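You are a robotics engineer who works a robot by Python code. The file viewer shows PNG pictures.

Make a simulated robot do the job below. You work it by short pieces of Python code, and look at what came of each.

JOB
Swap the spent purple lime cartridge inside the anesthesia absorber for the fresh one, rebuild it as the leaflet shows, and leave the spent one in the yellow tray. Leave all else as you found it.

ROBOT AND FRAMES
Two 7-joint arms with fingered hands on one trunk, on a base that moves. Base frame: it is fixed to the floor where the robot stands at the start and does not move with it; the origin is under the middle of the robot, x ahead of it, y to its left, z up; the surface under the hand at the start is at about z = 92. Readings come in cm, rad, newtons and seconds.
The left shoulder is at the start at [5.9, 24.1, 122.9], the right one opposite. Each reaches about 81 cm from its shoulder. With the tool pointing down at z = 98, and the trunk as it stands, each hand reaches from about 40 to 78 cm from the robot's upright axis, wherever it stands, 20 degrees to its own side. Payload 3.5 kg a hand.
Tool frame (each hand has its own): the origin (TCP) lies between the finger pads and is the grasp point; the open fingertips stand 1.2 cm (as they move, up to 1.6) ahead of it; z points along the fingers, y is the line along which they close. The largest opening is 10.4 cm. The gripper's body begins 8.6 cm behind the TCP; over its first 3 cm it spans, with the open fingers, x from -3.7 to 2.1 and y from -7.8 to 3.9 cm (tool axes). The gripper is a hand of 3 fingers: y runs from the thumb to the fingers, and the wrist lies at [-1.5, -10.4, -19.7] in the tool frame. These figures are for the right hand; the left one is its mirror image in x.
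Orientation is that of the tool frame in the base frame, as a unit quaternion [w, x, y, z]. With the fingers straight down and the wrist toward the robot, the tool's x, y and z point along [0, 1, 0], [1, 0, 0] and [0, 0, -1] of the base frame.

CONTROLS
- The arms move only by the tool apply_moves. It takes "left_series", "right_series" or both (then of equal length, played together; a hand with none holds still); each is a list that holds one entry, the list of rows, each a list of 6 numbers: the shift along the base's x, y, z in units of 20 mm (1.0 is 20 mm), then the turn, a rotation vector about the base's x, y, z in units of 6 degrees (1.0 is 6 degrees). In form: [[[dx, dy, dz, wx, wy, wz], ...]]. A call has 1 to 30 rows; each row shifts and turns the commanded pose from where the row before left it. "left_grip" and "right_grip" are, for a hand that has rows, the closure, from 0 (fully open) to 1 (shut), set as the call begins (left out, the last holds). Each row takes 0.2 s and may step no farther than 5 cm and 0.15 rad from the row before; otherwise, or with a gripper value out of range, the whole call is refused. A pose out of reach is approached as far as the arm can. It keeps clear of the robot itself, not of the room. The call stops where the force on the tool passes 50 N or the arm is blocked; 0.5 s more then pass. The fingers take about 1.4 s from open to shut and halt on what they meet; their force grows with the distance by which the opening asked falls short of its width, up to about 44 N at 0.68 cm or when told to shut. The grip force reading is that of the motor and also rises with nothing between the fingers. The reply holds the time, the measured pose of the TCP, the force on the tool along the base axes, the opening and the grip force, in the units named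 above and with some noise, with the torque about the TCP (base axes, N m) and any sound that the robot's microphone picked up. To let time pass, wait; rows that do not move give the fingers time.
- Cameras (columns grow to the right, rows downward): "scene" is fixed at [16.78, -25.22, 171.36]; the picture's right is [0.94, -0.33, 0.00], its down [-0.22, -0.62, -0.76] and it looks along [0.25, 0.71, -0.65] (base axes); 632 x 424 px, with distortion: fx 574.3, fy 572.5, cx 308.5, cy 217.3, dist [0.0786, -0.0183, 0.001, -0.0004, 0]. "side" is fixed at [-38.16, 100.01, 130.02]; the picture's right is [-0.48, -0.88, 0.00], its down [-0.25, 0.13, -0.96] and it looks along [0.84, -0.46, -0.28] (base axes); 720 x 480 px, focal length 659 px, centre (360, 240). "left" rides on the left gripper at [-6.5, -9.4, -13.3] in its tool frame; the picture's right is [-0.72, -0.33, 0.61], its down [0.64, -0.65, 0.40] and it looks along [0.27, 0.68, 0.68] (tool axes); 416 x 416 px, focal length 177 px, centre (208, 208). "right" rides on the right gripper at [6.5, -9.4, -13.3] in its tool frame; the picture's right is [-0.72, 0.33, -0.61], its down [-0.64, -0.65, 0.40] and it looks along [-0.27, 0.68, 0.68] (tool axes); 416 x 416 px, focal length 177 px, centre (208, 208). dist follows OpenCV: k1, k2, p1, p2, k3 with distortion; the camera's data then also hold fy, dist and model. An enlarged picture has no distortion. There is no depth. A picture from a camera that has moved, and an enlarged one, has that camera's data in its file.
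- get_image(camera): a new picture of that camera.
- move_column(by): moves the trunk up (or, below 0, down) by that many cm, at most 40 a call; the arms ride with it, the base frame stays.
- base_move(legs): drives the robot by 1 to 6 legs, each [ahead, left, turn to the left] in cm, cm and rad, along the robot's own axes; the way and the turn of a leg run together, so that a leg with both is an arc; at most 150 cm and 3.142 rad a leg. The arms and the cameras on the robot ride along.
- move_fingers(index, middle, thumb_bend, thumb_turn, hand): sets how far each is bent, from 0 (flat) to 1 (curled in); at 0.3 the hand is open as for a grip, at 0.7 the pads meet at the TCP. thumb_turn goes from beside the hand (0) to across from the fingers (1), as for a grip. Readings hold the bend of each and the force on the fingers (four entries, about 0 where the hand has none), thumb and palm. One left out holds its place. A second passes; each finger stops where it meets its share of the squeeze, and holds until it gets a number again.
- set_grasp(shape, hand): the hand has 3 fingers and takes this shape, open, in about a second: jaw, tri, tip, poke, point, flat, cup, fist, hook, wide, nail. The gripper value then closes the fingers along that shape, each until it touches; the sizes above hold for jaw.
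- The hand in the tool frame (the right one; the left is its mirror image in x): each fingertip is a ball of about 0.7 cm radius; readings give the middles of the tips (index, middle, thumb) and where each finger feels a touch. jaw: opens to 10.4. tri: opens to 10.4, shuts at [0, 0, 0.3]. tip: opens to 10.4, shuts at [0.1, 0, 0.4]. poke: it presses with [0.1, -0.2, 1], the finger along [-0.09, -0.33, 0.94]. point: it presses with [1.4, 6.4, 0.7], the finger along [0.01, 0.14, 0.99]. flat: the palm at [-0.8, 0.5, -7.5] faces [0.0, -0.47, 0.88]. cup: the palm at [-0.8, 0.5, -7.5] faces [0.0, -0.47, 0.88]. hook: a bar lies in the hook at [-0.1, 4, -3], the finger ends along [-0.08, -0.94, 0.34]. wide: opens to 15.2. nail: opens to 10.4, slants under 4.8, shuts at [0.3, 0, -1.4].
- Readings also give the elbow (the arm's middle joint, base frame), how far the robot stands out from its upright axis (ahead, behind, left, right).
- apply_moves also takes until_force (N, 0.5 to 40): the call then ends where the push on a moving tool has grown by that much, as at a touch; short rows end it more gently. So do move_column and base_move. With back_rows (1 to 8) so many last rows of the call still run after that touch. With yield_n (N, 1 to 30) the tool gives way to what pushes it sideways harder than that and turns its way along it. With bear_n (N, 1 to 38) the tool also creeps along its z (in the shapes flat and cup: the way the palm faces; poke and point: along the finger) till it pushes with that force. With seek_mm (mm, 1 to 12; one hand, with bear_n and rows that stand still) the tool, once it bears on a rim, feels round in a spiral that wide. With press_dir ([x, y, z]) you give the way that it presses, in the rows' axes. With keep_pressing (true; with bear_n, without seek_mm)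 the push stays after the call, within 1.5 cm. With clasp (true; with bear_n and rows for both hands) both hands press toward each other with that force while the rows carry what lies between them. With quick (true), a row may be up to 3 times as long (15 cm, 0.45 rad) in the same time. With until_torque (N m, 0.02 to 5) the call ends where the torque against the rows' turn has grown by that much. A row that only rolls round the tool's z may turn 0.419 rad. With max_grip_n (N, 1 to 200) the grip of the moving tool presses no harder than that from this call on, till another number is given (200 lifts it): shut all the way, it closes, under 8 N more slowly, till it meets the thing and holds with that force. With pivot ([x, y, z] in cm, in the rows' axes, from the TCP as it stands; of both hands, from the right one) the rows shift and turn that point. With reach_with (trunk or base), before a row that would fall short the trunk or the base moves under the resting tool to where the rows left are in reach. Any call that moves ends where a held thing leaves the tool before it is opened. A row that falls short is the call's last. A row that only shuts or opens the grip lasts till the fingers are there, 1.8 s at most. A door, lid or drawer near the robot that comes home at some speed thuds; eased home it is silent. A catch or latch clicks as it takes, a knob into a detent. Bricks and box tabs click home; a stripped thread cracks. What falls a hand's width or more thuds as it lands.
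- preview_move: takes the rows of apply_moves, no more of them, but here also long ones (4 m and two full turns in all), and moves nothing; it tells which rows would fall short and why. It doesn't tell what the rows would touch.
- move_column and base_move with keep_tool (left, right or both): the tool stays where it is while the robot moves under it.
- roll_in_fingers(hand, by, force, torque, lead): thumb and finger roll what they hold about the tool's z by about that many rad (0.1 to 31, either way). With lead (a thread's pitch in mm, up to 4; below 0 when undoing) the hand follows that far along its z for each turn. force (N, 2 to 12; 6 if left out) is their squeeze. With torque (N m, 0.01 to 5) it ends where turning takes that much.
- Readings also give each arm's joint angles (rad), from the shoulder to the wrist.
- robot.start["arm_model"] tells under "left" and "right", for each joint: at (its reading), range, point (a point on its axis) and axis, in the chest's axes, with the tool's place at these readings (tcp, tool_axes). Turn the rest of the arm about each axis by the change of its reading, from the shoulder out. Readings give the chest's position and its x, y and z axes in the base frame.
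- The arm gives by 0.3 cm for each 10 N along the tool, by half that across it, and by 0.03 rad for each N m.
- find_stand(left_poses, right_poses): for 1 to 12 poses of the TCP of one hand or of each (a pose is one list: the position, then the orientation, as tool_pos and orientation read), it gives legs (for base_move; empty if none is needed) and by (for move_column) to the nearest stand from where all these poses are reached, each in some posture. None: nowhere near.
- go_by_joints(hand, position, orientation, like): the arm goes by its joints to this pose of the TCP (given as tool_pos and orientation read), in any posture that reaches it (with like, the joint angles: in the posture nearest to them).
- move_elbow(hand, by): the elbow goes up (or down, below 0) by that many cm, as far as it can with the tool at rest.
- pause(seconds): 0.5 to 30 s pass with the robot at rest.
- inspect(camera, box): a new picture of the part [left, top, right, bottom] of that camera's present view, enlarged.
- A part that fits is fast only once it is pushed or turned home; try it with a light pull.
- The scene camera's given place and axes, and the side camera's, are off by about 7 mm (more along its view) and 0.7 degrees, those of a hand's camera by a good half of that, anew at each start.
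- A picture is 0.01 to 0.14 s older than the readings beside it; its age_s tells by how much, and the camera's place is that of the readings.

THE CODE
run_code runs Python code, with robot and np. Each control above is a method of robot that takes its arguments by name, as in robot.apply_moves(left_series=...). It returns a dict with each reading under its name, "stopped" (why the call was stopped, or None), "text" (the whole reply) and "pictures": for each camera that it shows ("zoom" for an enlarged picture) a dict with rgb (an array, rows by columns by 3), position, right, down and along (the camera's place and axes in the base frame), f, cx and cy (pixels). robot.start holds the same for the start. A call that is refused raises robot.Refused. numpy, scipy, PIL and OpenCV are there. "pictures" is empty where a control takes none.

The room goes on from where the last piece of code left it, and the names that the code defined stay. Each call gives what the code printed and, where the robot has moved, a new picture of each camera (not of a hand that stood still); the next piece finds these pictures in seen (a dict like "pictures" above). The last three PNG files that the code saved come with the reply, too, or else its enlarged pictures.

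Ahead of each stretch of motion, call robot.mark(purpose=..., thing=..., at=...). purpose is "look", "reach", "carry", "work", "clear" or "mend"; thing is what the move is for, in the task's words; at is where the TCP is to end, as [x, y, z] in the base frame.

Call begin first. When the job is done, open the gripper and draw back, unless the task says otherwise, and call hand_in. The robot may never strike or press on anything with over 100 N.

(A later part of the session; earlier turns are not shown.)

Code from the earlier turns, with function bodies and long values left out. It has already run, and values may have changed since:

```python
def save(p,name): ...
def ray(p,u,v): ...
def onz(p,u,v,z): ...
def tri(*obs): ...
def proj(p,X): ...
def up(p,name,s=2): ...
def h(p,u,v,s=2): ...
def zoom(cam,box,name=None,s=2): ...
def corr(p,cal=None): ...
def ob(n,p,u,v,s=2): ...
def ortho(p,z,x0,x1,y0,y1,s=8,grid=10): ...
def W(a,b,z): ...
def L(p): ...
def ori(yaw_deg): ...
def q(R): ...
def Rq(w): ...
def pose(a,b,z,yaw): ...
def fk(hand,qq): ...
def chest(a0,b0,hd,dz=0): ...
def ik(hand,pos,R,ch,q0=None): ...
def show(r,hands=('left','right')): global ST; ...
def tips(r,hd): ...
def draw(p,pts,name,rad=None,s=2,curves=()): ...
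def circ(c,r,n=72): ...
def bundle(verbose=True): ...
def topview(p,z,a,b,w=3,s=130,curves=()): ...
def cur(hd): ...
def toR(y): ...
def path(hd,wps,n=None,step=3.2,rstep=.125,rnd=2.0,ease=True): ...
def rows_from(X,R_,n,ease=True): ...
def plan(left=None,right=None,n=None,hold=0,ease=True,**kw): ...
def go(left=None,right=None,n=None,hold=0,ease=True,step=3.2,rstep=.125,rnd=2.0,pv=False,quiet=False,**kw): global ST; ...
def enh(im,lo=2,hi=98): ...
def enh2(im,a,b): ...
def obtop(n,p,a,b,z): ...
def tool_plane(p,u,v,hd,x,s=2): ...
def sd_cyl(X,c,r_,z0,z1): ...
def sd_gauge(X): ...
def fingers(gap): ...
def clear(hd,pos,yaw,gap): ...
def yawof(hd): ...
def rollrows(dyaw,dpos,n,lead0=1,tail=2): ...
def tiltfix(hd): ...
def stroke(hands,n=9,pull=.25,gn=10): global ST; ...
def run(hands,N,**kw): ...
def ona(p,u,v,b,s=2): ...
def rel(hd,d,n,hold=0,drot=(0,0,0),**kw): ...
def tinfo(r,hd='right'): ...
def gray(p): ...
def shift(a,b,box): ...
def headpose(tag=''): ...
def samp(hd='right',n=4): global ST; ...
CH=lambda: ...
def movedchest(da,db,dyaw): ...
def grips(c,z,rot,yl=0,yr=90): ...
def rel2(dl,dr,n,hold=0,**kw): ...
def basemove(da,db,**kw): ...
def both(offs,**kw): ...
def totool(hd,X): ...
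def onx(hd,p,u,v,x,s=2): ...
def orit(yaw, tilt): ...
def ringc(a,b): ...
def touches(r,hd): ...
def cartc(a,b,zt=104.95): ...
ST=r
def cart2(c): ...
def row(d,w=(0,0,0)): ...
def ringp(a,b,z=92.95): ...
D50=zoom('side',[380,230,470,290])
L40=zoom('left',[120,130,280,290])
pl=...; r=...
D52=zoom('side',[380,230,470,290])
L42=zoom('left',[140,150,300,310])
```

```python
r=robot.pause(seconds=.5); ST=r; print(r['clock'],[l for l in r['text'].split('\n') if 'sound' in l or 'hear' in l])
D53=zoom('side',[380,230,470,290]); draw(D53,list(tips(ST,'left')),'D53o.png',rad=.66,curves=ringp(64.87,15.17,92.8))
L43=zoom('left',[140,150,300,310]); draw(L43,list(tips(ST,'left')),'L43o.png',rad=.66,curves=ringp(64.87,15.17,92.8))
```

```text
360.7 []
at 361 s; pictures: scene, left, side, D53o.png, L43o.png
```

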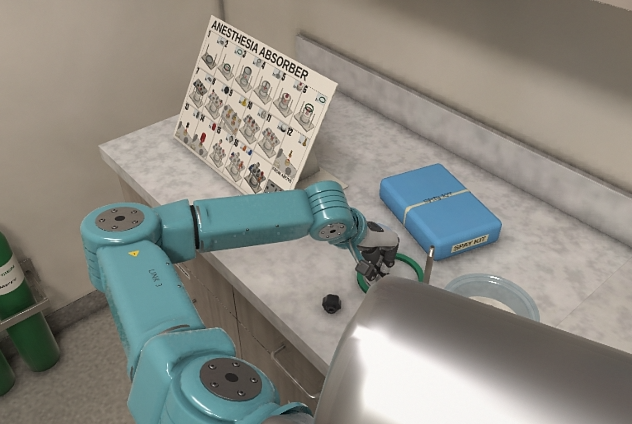

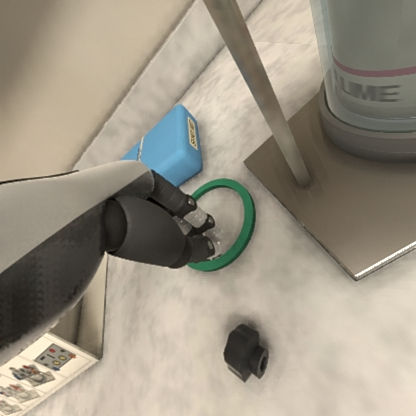

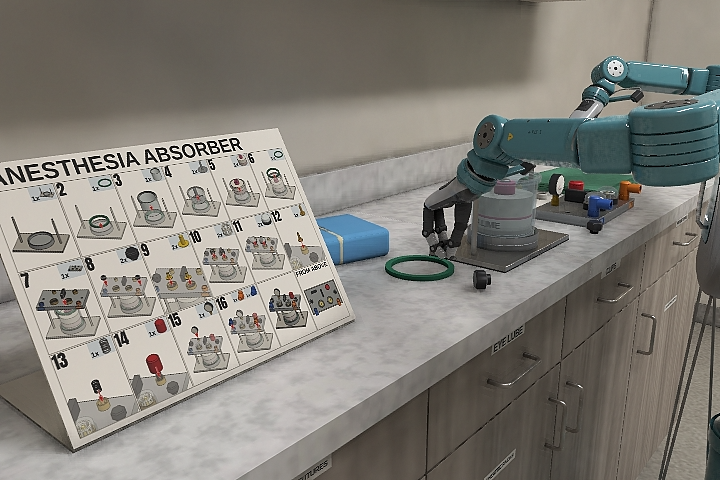

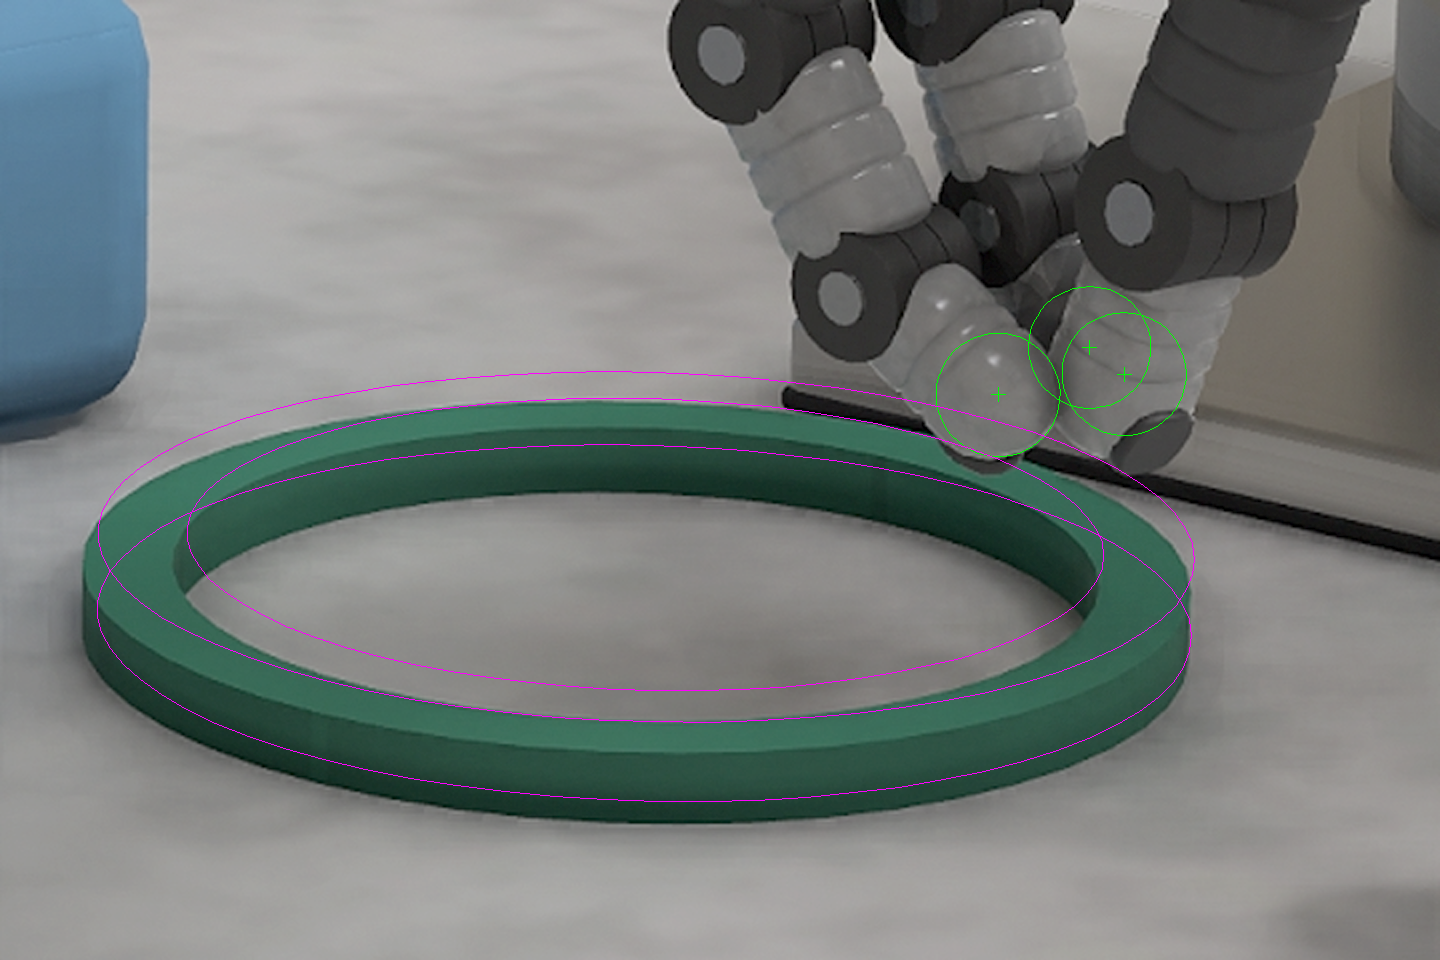

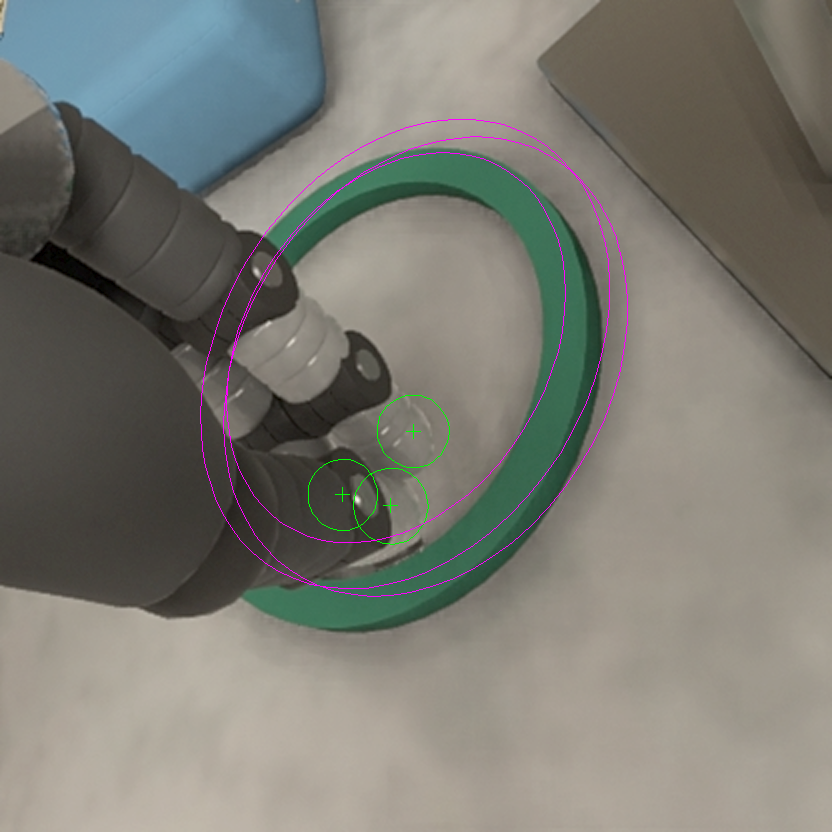

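```python
robot.mark(purpose='mend',thing='top gasket',at=list(map(float,W(59.05,15.86,93.25))))
pl,_=cur('left')
d=np.array([59.05,15.86,94.3])-pl
r=robot.apply_moves(left_series=[[row(d*np.array([.5,.5,.2]),(0,-.5,0)),row(d*np.array([.5,.5,.4]),(0,-.5,0)),row(d*np.array([0,0,.4]))]],left_grip=.82); show(r,['left'])
L44=zoom('left',[130,140,290,300]); draw(L44,list(tips(ST,'left')),'L44o.png',rad=.66,curves=ringp(64.52,15.86,92.8))
D54=zoom('side',[380,230,470,290]); draw(D54,list(tips(ST,'left')),'D54o.png',rad=.66,curves=ringp(64.52,15.86,92.7))
```

```text
t 361.7 stopped: None
left L [59.18 15.95 94.5 ] yaw -0.0 z [0.003, -0.001, -1.0] F [ 0.21 -0.3   0.5 ] M [0. 0. 0.] gap 1.87 gf 0.0 ff [0.1, 0.0, 0.1, 0.0, 0.0, 0.1]
   tips [[-0.87, 1.57, 0.46], [0.74, 1.63, 0.39], [0.09, -1.72, 0.34]] q [1.14, 1.35, -1.24, 1.87, 1.08, -0.83, 0.54]
  | left joints allow a turn about the tool's z of: [2.967, -2.793] / stops so far: 1, the hardest at 89 N
at 362 s; pictures: scene, left, side, L44o.png, D54o.png
```

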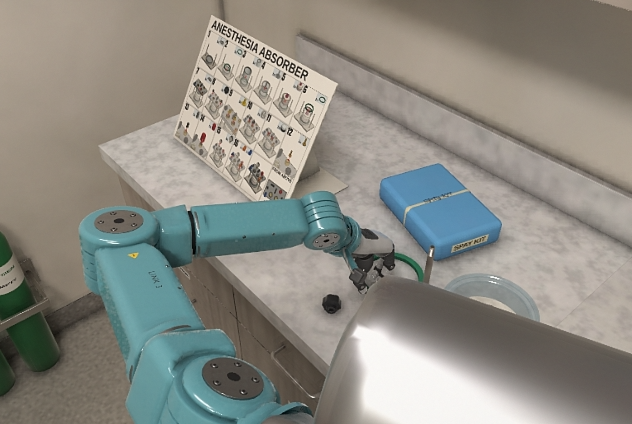

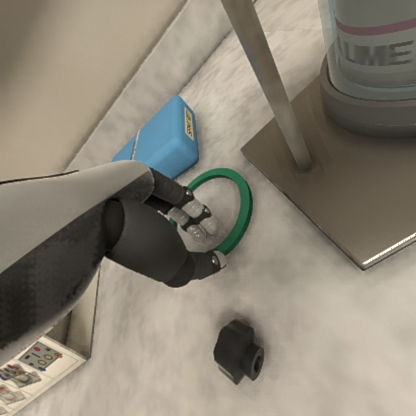

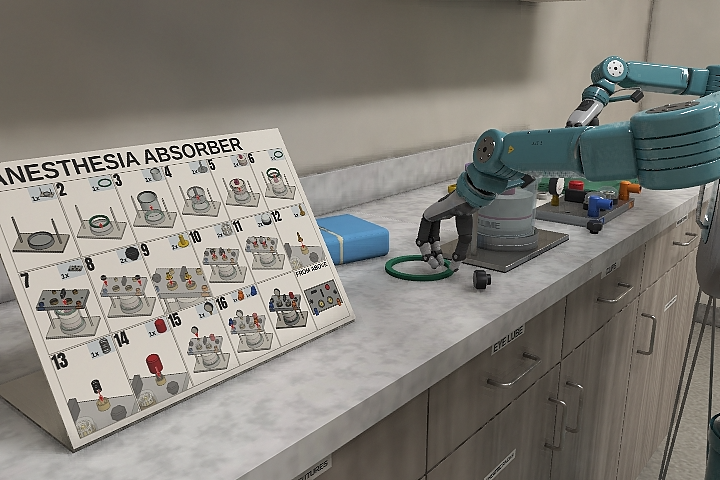

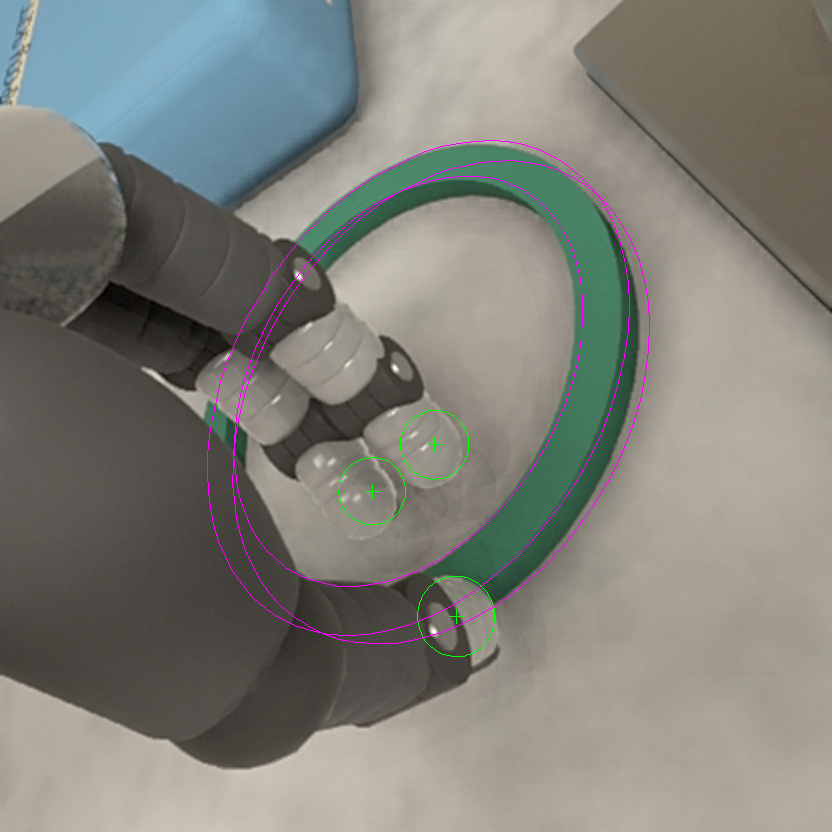

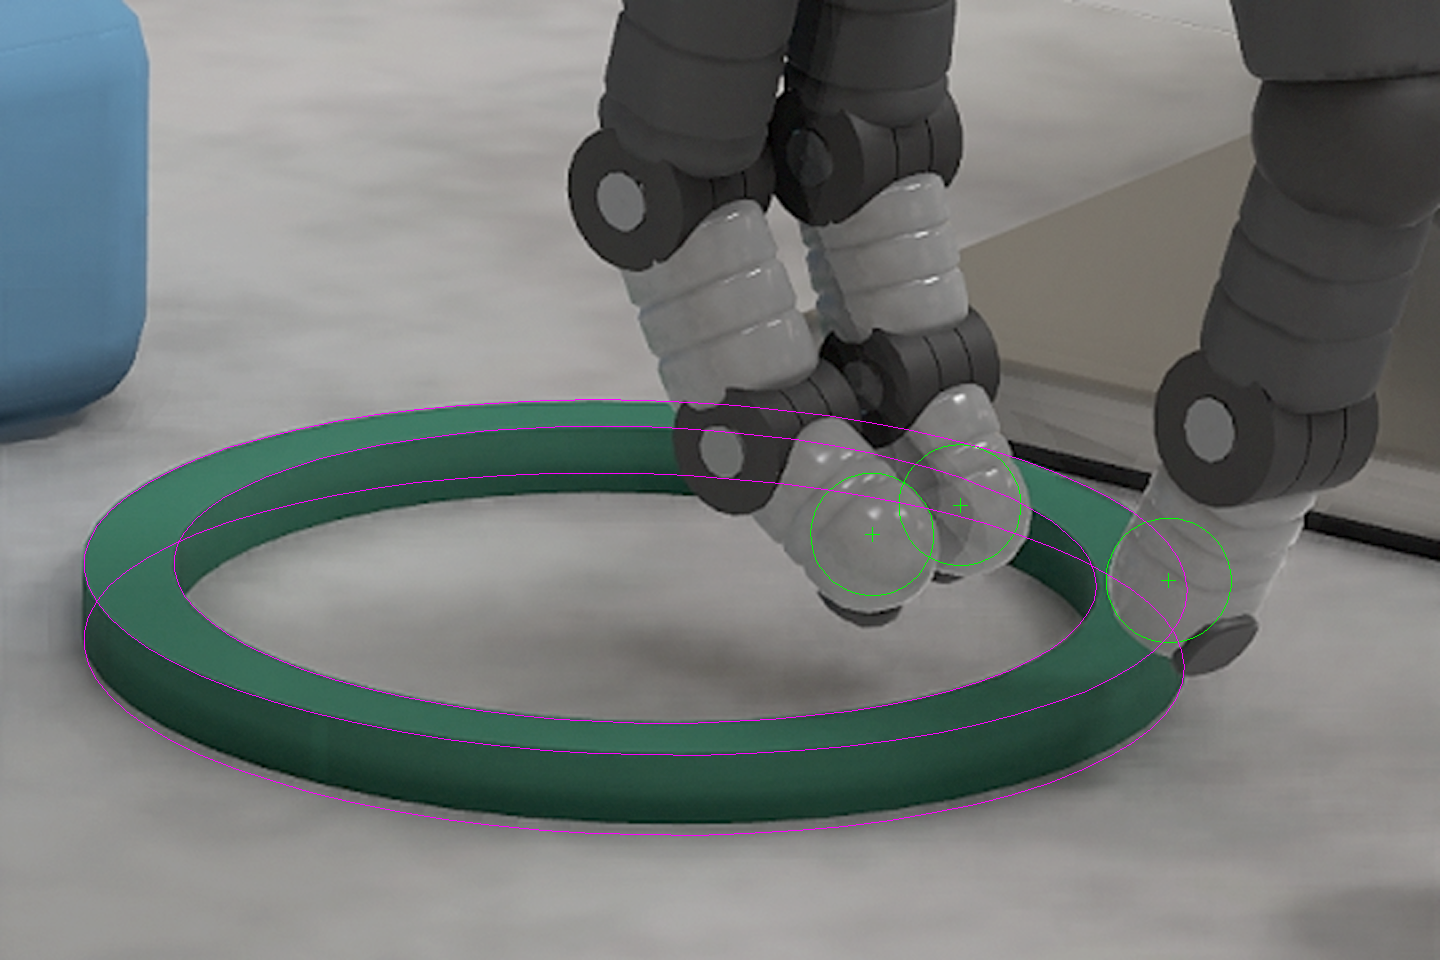

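```python
r=rel('left',(-.1,-.03,-1.0),2)
r=robot.apply_moves(left_series=[[row((0,0,0))]*4],bear_n=3.5); show(r,['left']); print(L(r['left_mean force']),touches(r,'left'))
r=robot.apply_moves(left_series=[[row((0,0,0))]*7],left_grip=1,max_grip_n=14,bear_n=3.5); show(r,['left']); print(L(r['left_mean force']),touches(r,'left')); tinfo(r,'left'); print([L(t) for t in tips(ST,'left')])
D55=zoom('side',[410,240,470,280],'D55.png')
```

```text
t 362.5 stopped: None
left L [59.01 15.76 93.39] yaw -0.0 z [0.002, -0.003, -1.0] F [0.33 0.3  0.1 ] M [ 0.01  0.04 -0.02] gap 1.9 gf 0.1 ff [0.0, 0.1, 0.0, 0.1, 0.1, 0.0]
   tips [[-0.87, 1.57, 0.46], [0.74, 1.63, 0.39], [0.02, -1.81, 0.29]] q [1.12, 1.34, -1.25, 1.87, 1.06, -0.81, 0.56]
  | left joints allow a turn about the tool's z of: [2.967, -2.793] / stops so far: 1, the hardest at 89 N
t 363.5 stopped: None
left L [59.01 15.79 93.14] yaw -0.0 z [-0.002, -0.001, -1.0] F [0.24 0.87 3.2 ] M [ 0.01  0.06 -0.05] gap 1.89 gf 0.0 ff [0.5, 0.0, 0.0, 0.1, 2.8, 0.1]
   tips [[-0.87, 1.57, 0.46], [0.74, 1.63, 0.39], [0.02, -1.81, 0.29]] q [1.11, 1.34, -1.25, 1.86, 1.05, -0.8, 0.56]
  | left joints allow a turn about the tool's z of: [2.967, -2.793] / stops so far: 1, the hardest at 89 N
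[-0.03 -0.05  1.64] [array([60.7 , 15.18, 91.94]), None, array([56.95, 15.43, 91.95])]
t 365.1 stopped: None
left L [58.98 15.75 93.18] yaw -0.0 z [-0.002, -0.001, -1.0] F [-1.06  0.31  5.3 ] M [-0.02  0.05  0.02] gap 0.27 gf 14.1 ff [7.5, 6.7, 0.0, 0.1, 16.0, 0.1]
   tips [[-0.87, 0.71, 0.33], [0.87, 0.77, 0.44], [0.12, -1.23, 0.3]] q [1.11, 1.34, -1.25, 1.87, 1.05, -0.81, 0.56]
  | left joints allow a turn about the tool's z of: [2.967, -2.793] / stops so far: 1, the hardest at 89 N
[-1.44 -0.07  4.03] [array([59.31, 14.77, 92.88]), array([59.35, 16.75, 92.82]), array([58.2 , 15.74, 92.7 ])]
   touch-centre [[-0.11, -0.38, -0.03], [0.13, -0.4, -0.08], [-0.13, 0.45, 0.18]]
[array([59.69, 14.88, 92.85]), array([59.75, 16.62, 92.74]), array([57.75, 15.87, 92.88])]
at 365 s; pictures: scene, left, side, D55.png
```

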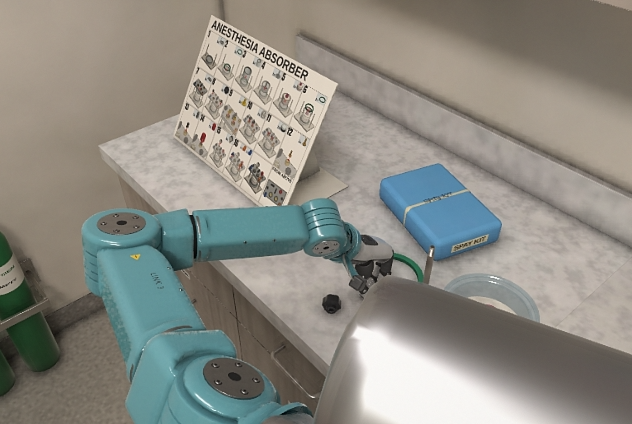

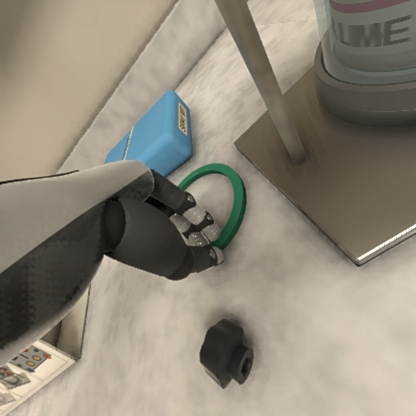

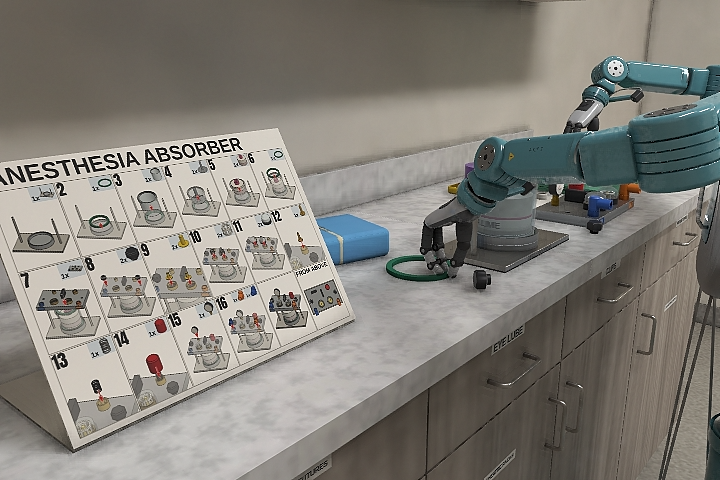

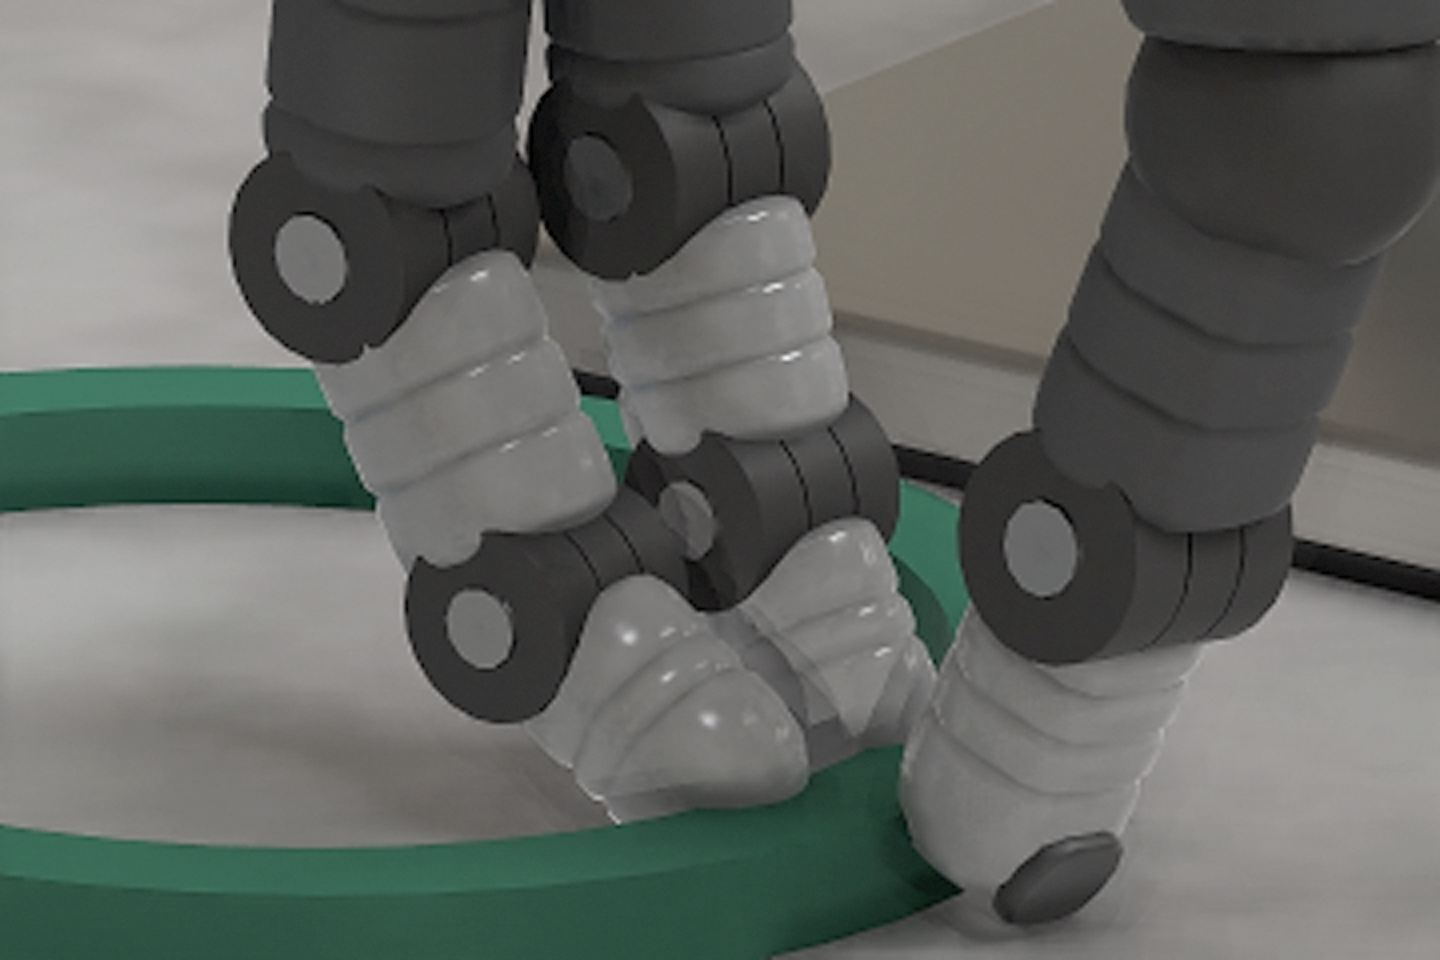

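```python
GK2=cur('left')
robot.mark(purpose='carry',thing='top gasket',at=list(map(float,W(54.52,-5.8,107.3))))
r=rel('left',(0,0,1.2),3); tinfo(r,'left')
Da=zoom('side',[380,230,470,290],'Da.png')
r=robot.pause(seconds=1.0); show(r,['left']); tinfo(r,'left'); print(L(r['left_mean force']))
Db=zoom('side',[380,230,470,290],'Db.png')
```

```text
t 366.2 stopped: None
left L [58.96 15.68 94.19] yaw -0.0 z [-0.002, -0.001, -1.0] F [ 0.32 -0.02 -1.  ] M [-0.02  0.02  0.03] gap 0.25 gf 14.4 ff [6.0, 6.0, 0.0, 0.1, 12.6, 0.0]
   tips [[-0.87, 0.71, 0.33], [0.87, 0.77, 0.44], [-0.12, -1.2, 0.28]] q [1.13, 1.35, -1.24, 1.88, 1.07, -0.83, 0.55]
  | left joints allow a turn about the tool's z of: [2.967, -2.618] / stops so far: 1, the hardest at 89 N
   touch-centre [[-0.1, -0.42, 0.3], [0.13, -0.53, 0.18], [0.24, 0.5, 0.24]]
t 367.2 stopped: None
left L [58.95 15.7  94.19] yaw 0.1 z [-0.003, -0.002, -1.0] F [-0.61 -0.19 -0.1 ] M [0.03 0.03 0.  ] gap 0.24 gf 14.1 ff [6.0, 6.0, 0.0, 0.0, 12.5, 0.0]
   tips [[-0.87, 0.71, 0.33], [0.87, 0.77, 0.44], [-0.12, -1.2, 0.28]] q [1.13, 1.35, -1.24, 1.88, 1.07, -0.83, 0.55]
  | stops so far: 1, the hardest at 89 N
   touch-centre [[-0.15, -0.41, 0.31], [0.21, -0.44, 0.15], [0.24, 0.54, 0.2]]
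[ 0.14 -0.22 -0.14]
at 367 s; pictures: scene, left, side, Da.png, Db.png
```

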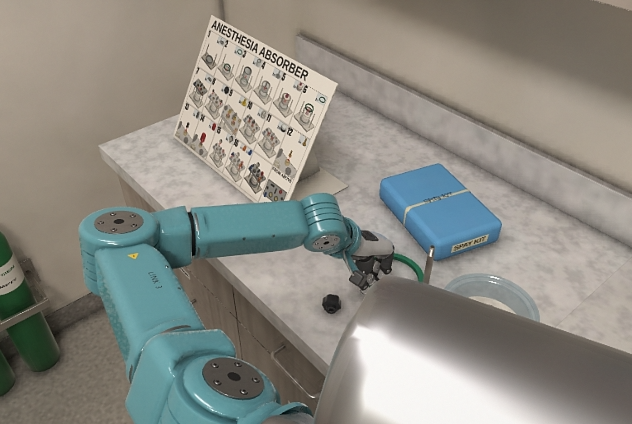

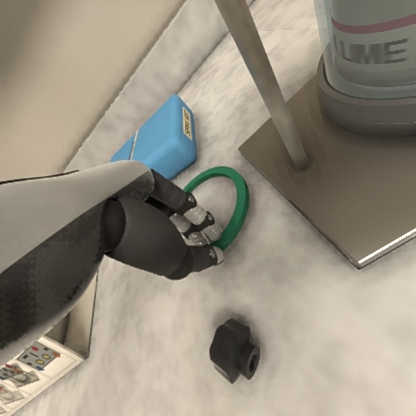

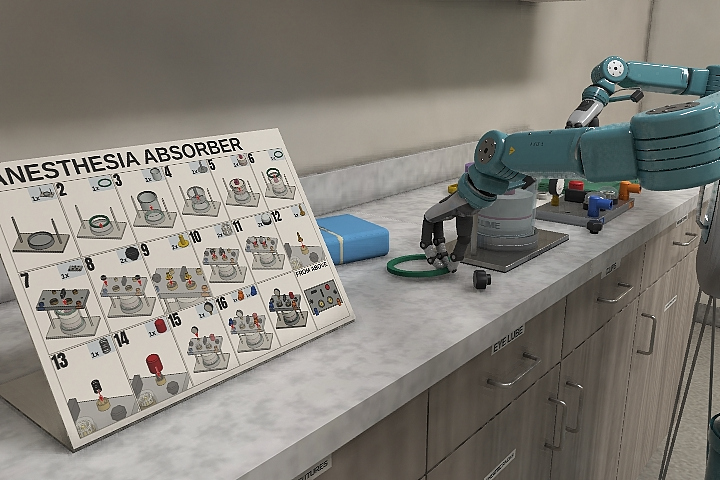

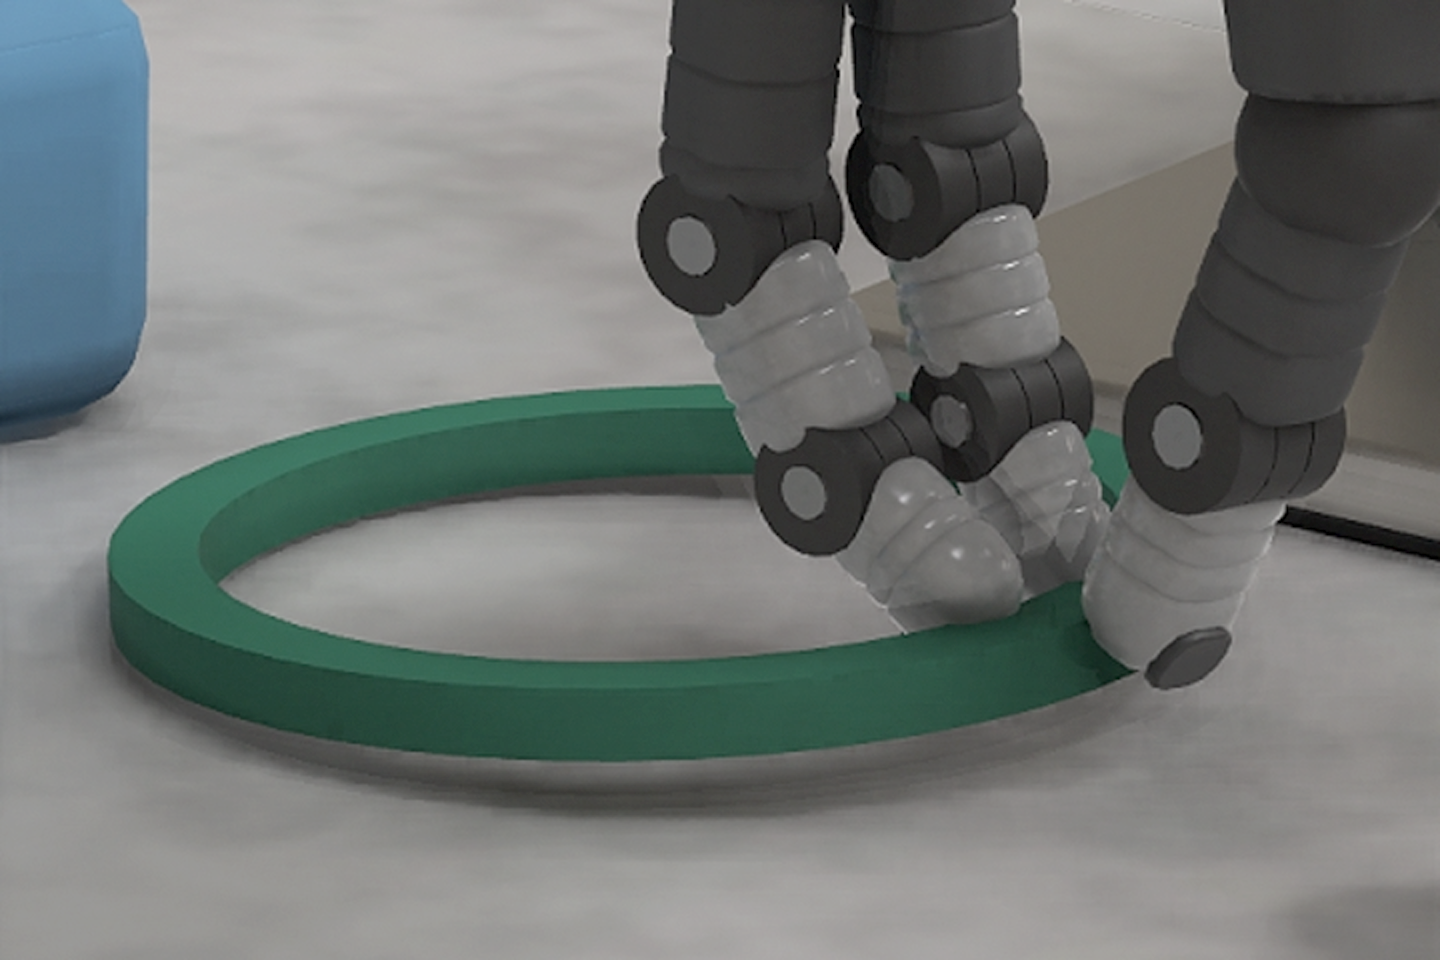

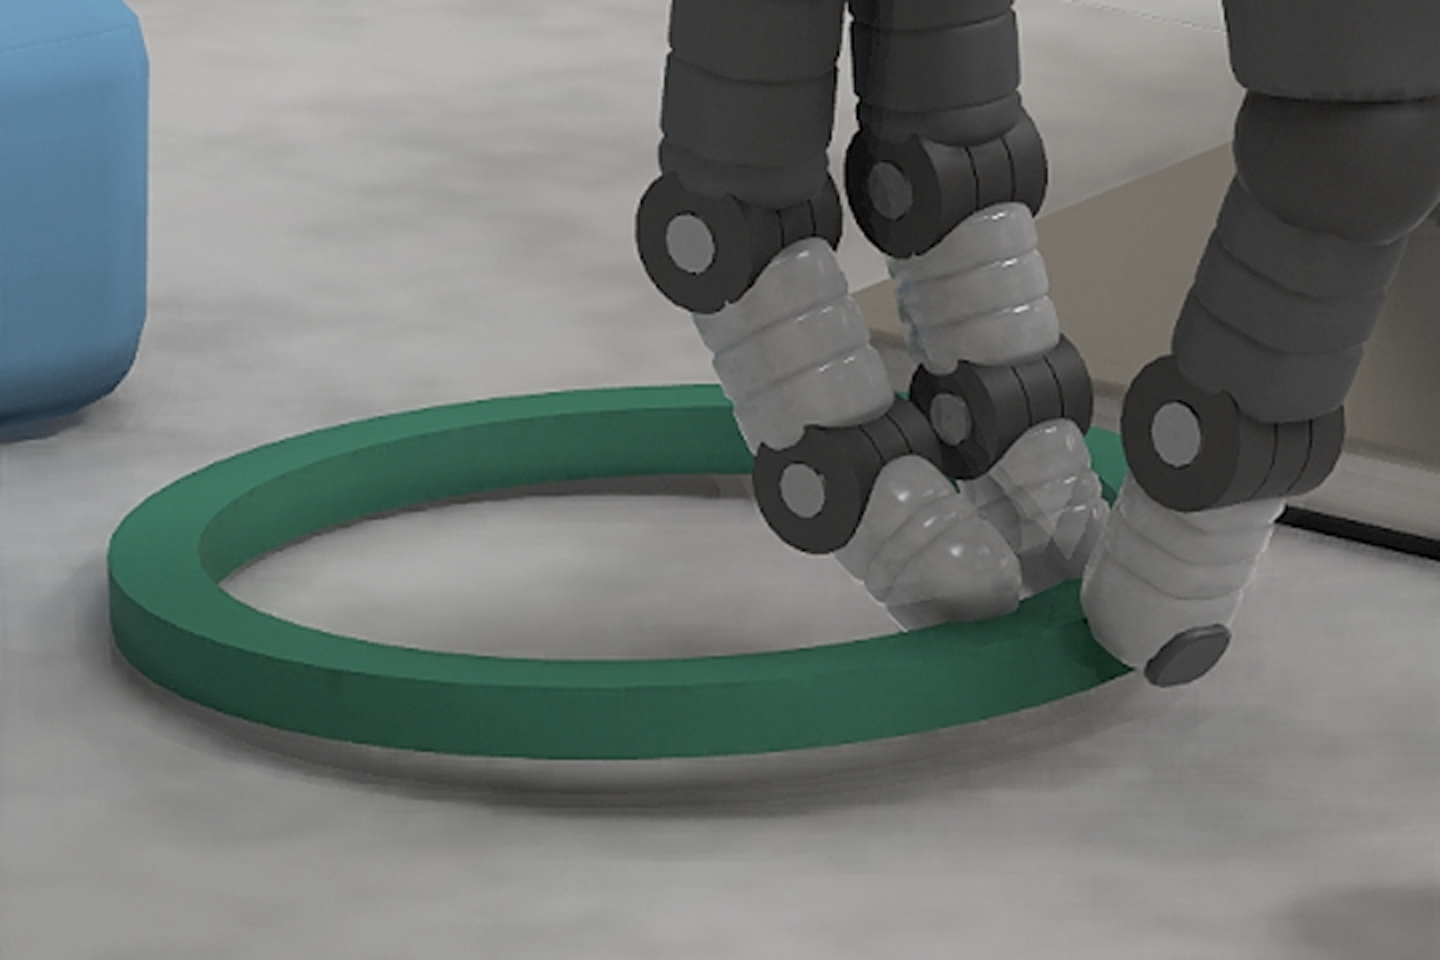

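```python
robot.mark(purpose='mend',thing='top gasket',at=list(map(float,W(64.3,15.8,93))))
r=rel('left',(0,0,-.95),2)
r=robot.apply_moves(left_series=[[row((0,0,0)),row((0,0,.5)),row((0,0,1.5)),row((1.5,0,2.2),(0,0,-5)),row((2,0,1.3),(0,0,-7))]],left_grip=.78); show(r,['left'])
r=robot.set_grasp(shape='wide',hand='left'); show(r,['left']); print(r['left_bend'])
D56=zoom('side',[360,200,495,290],'D56.png')
L45=zoom('left',[100,120,330,350]); draw(L45,list(tips(ST,'left')),'L45o.png',rad=.66,curves=ringp(64.3,15.8,92.8))
```

```text
t 367.8 stopped: None
left L [59.04 15.78 93.48] yaw 0.1 z [-0.001, -0.003, -1.0] F [-0.85  0.01  1.4 ] M [ 0.01 -0.01 -0.02] gap 0.24 gf 13.6 ff [6.3, 6.6, 0.1, 0.1, 12.6, 0.0]
   tips [[-0.87, 0.71, 0.33], [0.87, 0.77, 0.44], [0.03, -1.19, 0.3]] q [1.11, 1.34, -1.25, 1.86, 1.06, -0.81, 0.56]
  | left joints allow a turn about the tool's z of: [2.967, -2.793] / stops so far: 1, the hardest at 89 N
t 370.5 stopped: None
left L [62.39 15.85 98.9 ] yaw -12.0 z [0.002, 0.001, -1.0] F [ 0.21 -0.3  -0.2 ] M [-0.01  0.01  0.03] gap 1.98 gf 0.0 ff [0.0, 0.1, 0.0, 0.0, 0.0, 0.0]
   tips [[-0.84, 1.79, 0.35], [0.89, 1.99, 0.41], [0.01, -2.05, 0.4]] q [1.24, 1.26, -1.16, 1.69, 1.38, -0.93, 0.1]
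  | left joints allow a turn about the tool's z of: [1.571, -3.142] / stops so far: 1, the hardest at 89 N
t 371.4 stopped: None
left L [62.38 15.86 98.85] yaw -11.8 z [0.0, 0.0, -1.0] F [0.29 1.28 0.4 ] M [ 0.01 -0.01 -0.01] gap 15.07 gf 0.1 ff [0.0, 0.0, 0.0, 0.0, 0.0, 0.1]
   tips [[-0.55, 8.17, -1.42], [1.11, 8.03, -1.13], [0.1, -8.18, -1.27]] q [1.24, 1.26, -1.16, 1.7, 1.38, -0.93, 0.1]
  | stops so far: 1, the hardest at 89 N
[0.15, 0.18, 0.0, 1.0]
at 371 s; pictures: scene, left, side, D56.png, L45o.png
```

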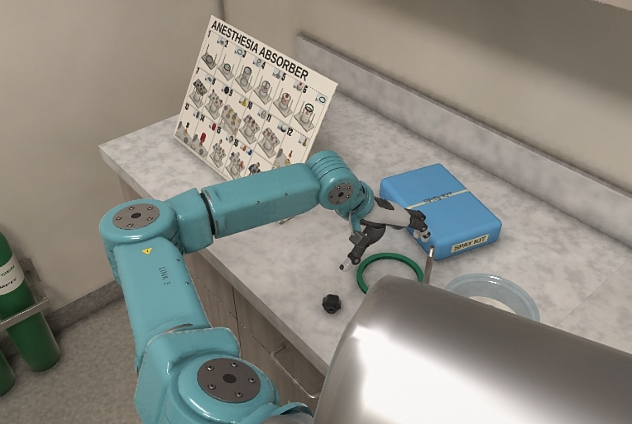

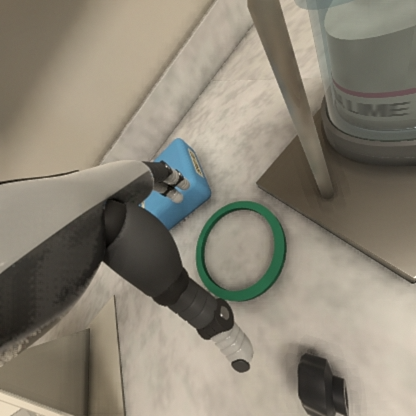

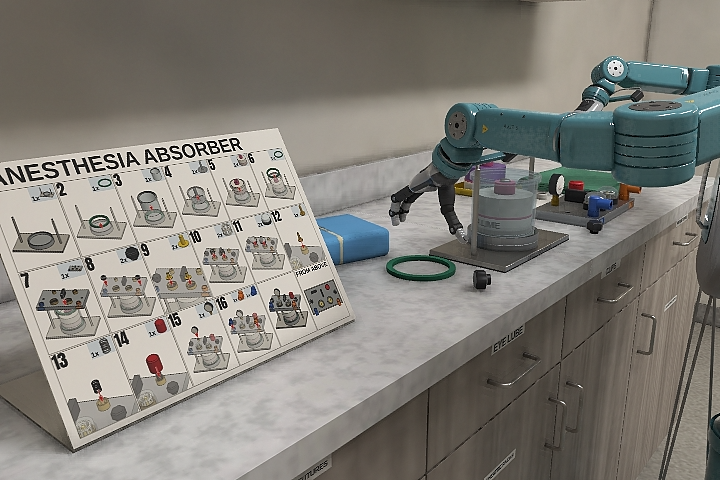

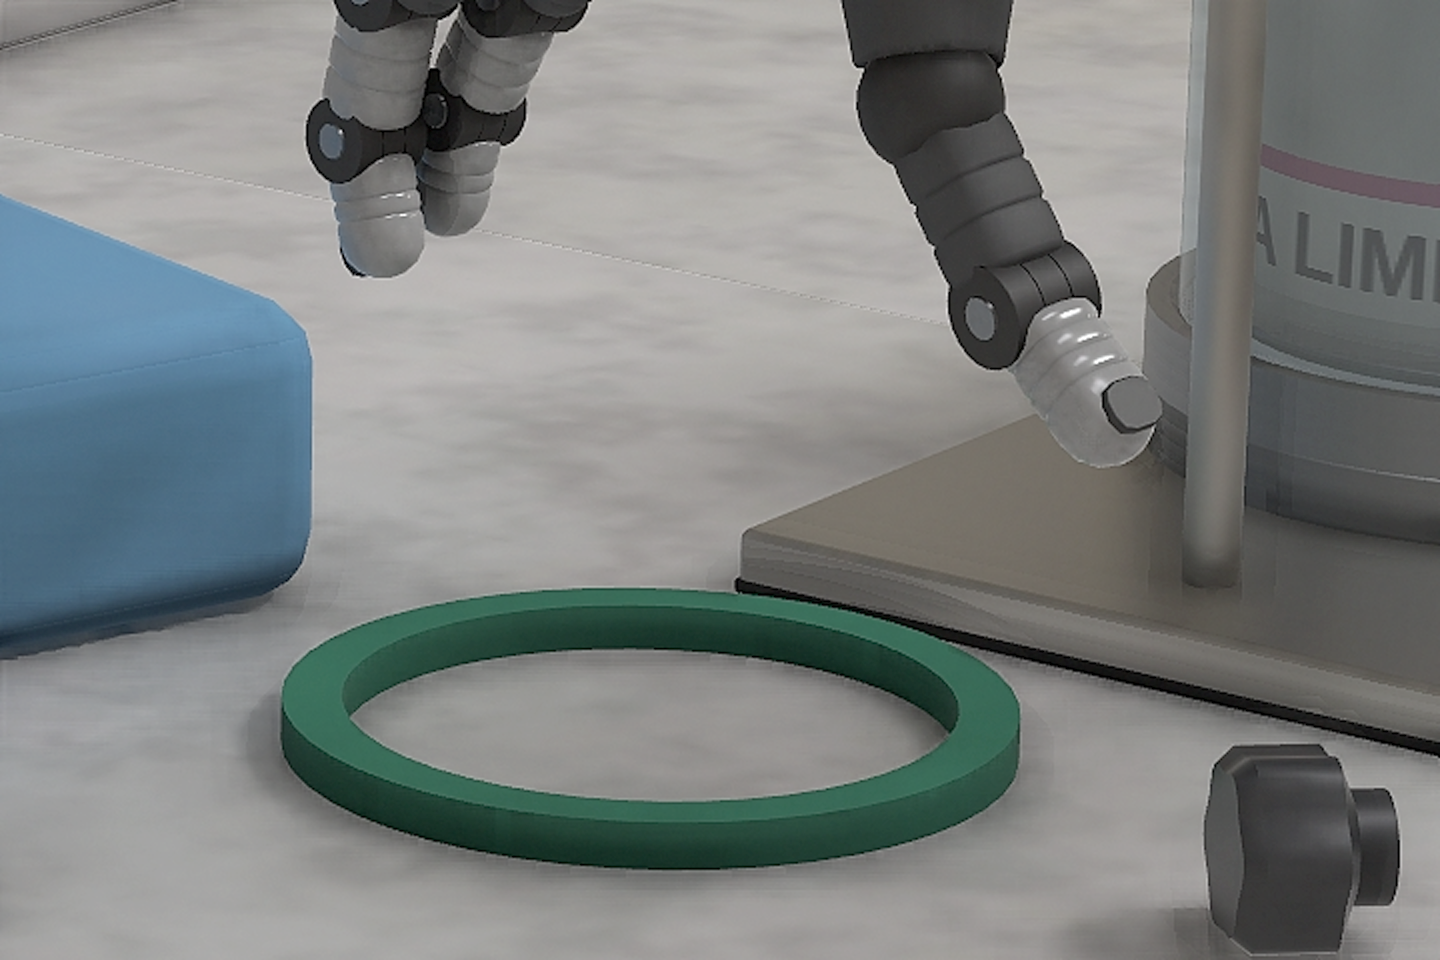

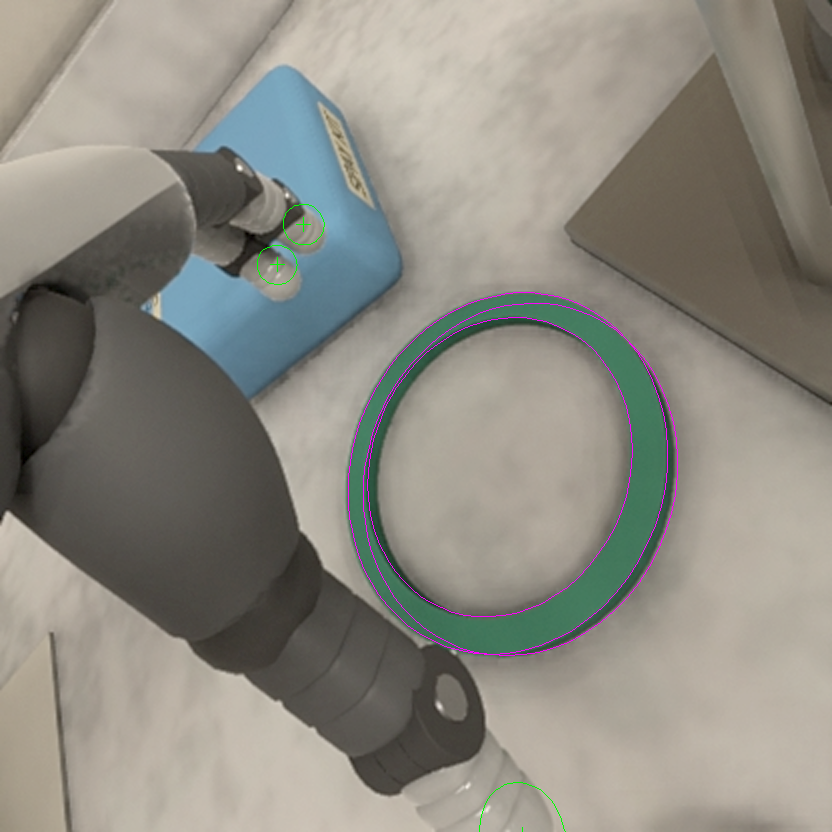

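```python
r=go(left=[(64.2,15.7,97,ori(-20)),(64.2,15.7,94.6,ori(-22))],left_grip=.14,hold=1)
print([L(t) for t in tips(ST,'left')])
D57=zoom('side',[360,210,480,290]); draw(D57,list(tips(ST,'left')),'D57o.png',rad=.66,curves=ringp(64.3,15.8,92.7))
L46=zoom('left',[90,110,340,400]); draw(L46,list(tips(ST,'left')),'L46o.png',rad=.66,curves=ringp(64.3,15.8,92.8))
```

```text
t 372.5 stopped: None
left L [64.17 15.66 94.45] yaw -22.3 z [0.0, 0.0, -1.0] F [ 1.   -0.18  0.1 ] M [-0.    0.02 -0.02] gap 13.16 gf 0.1 ff [0.0, 0.0, 0.0, 0.1, 0.1, 0.0]
   tips [[-0.62, 7.06, -0.47], [1.11, 7.28, -0.42], [-0.02, -7.28, -0.64]] q [1.17, 1.15, -1.16, 1.5, 1.53, -0.87, -0.26]
  | left joints allow a turn about the tool's z of: [1.222, -2.967] / stops so far: 1, the hardest at 89 N
[array([70.47, 12.41, 94.92]), array([71.33, 13.93, 94.87]), array([57.43, 18.4 , 95.09])]
at 372 s; pictures: scene, left, side, D57o.png, L46o.png
```

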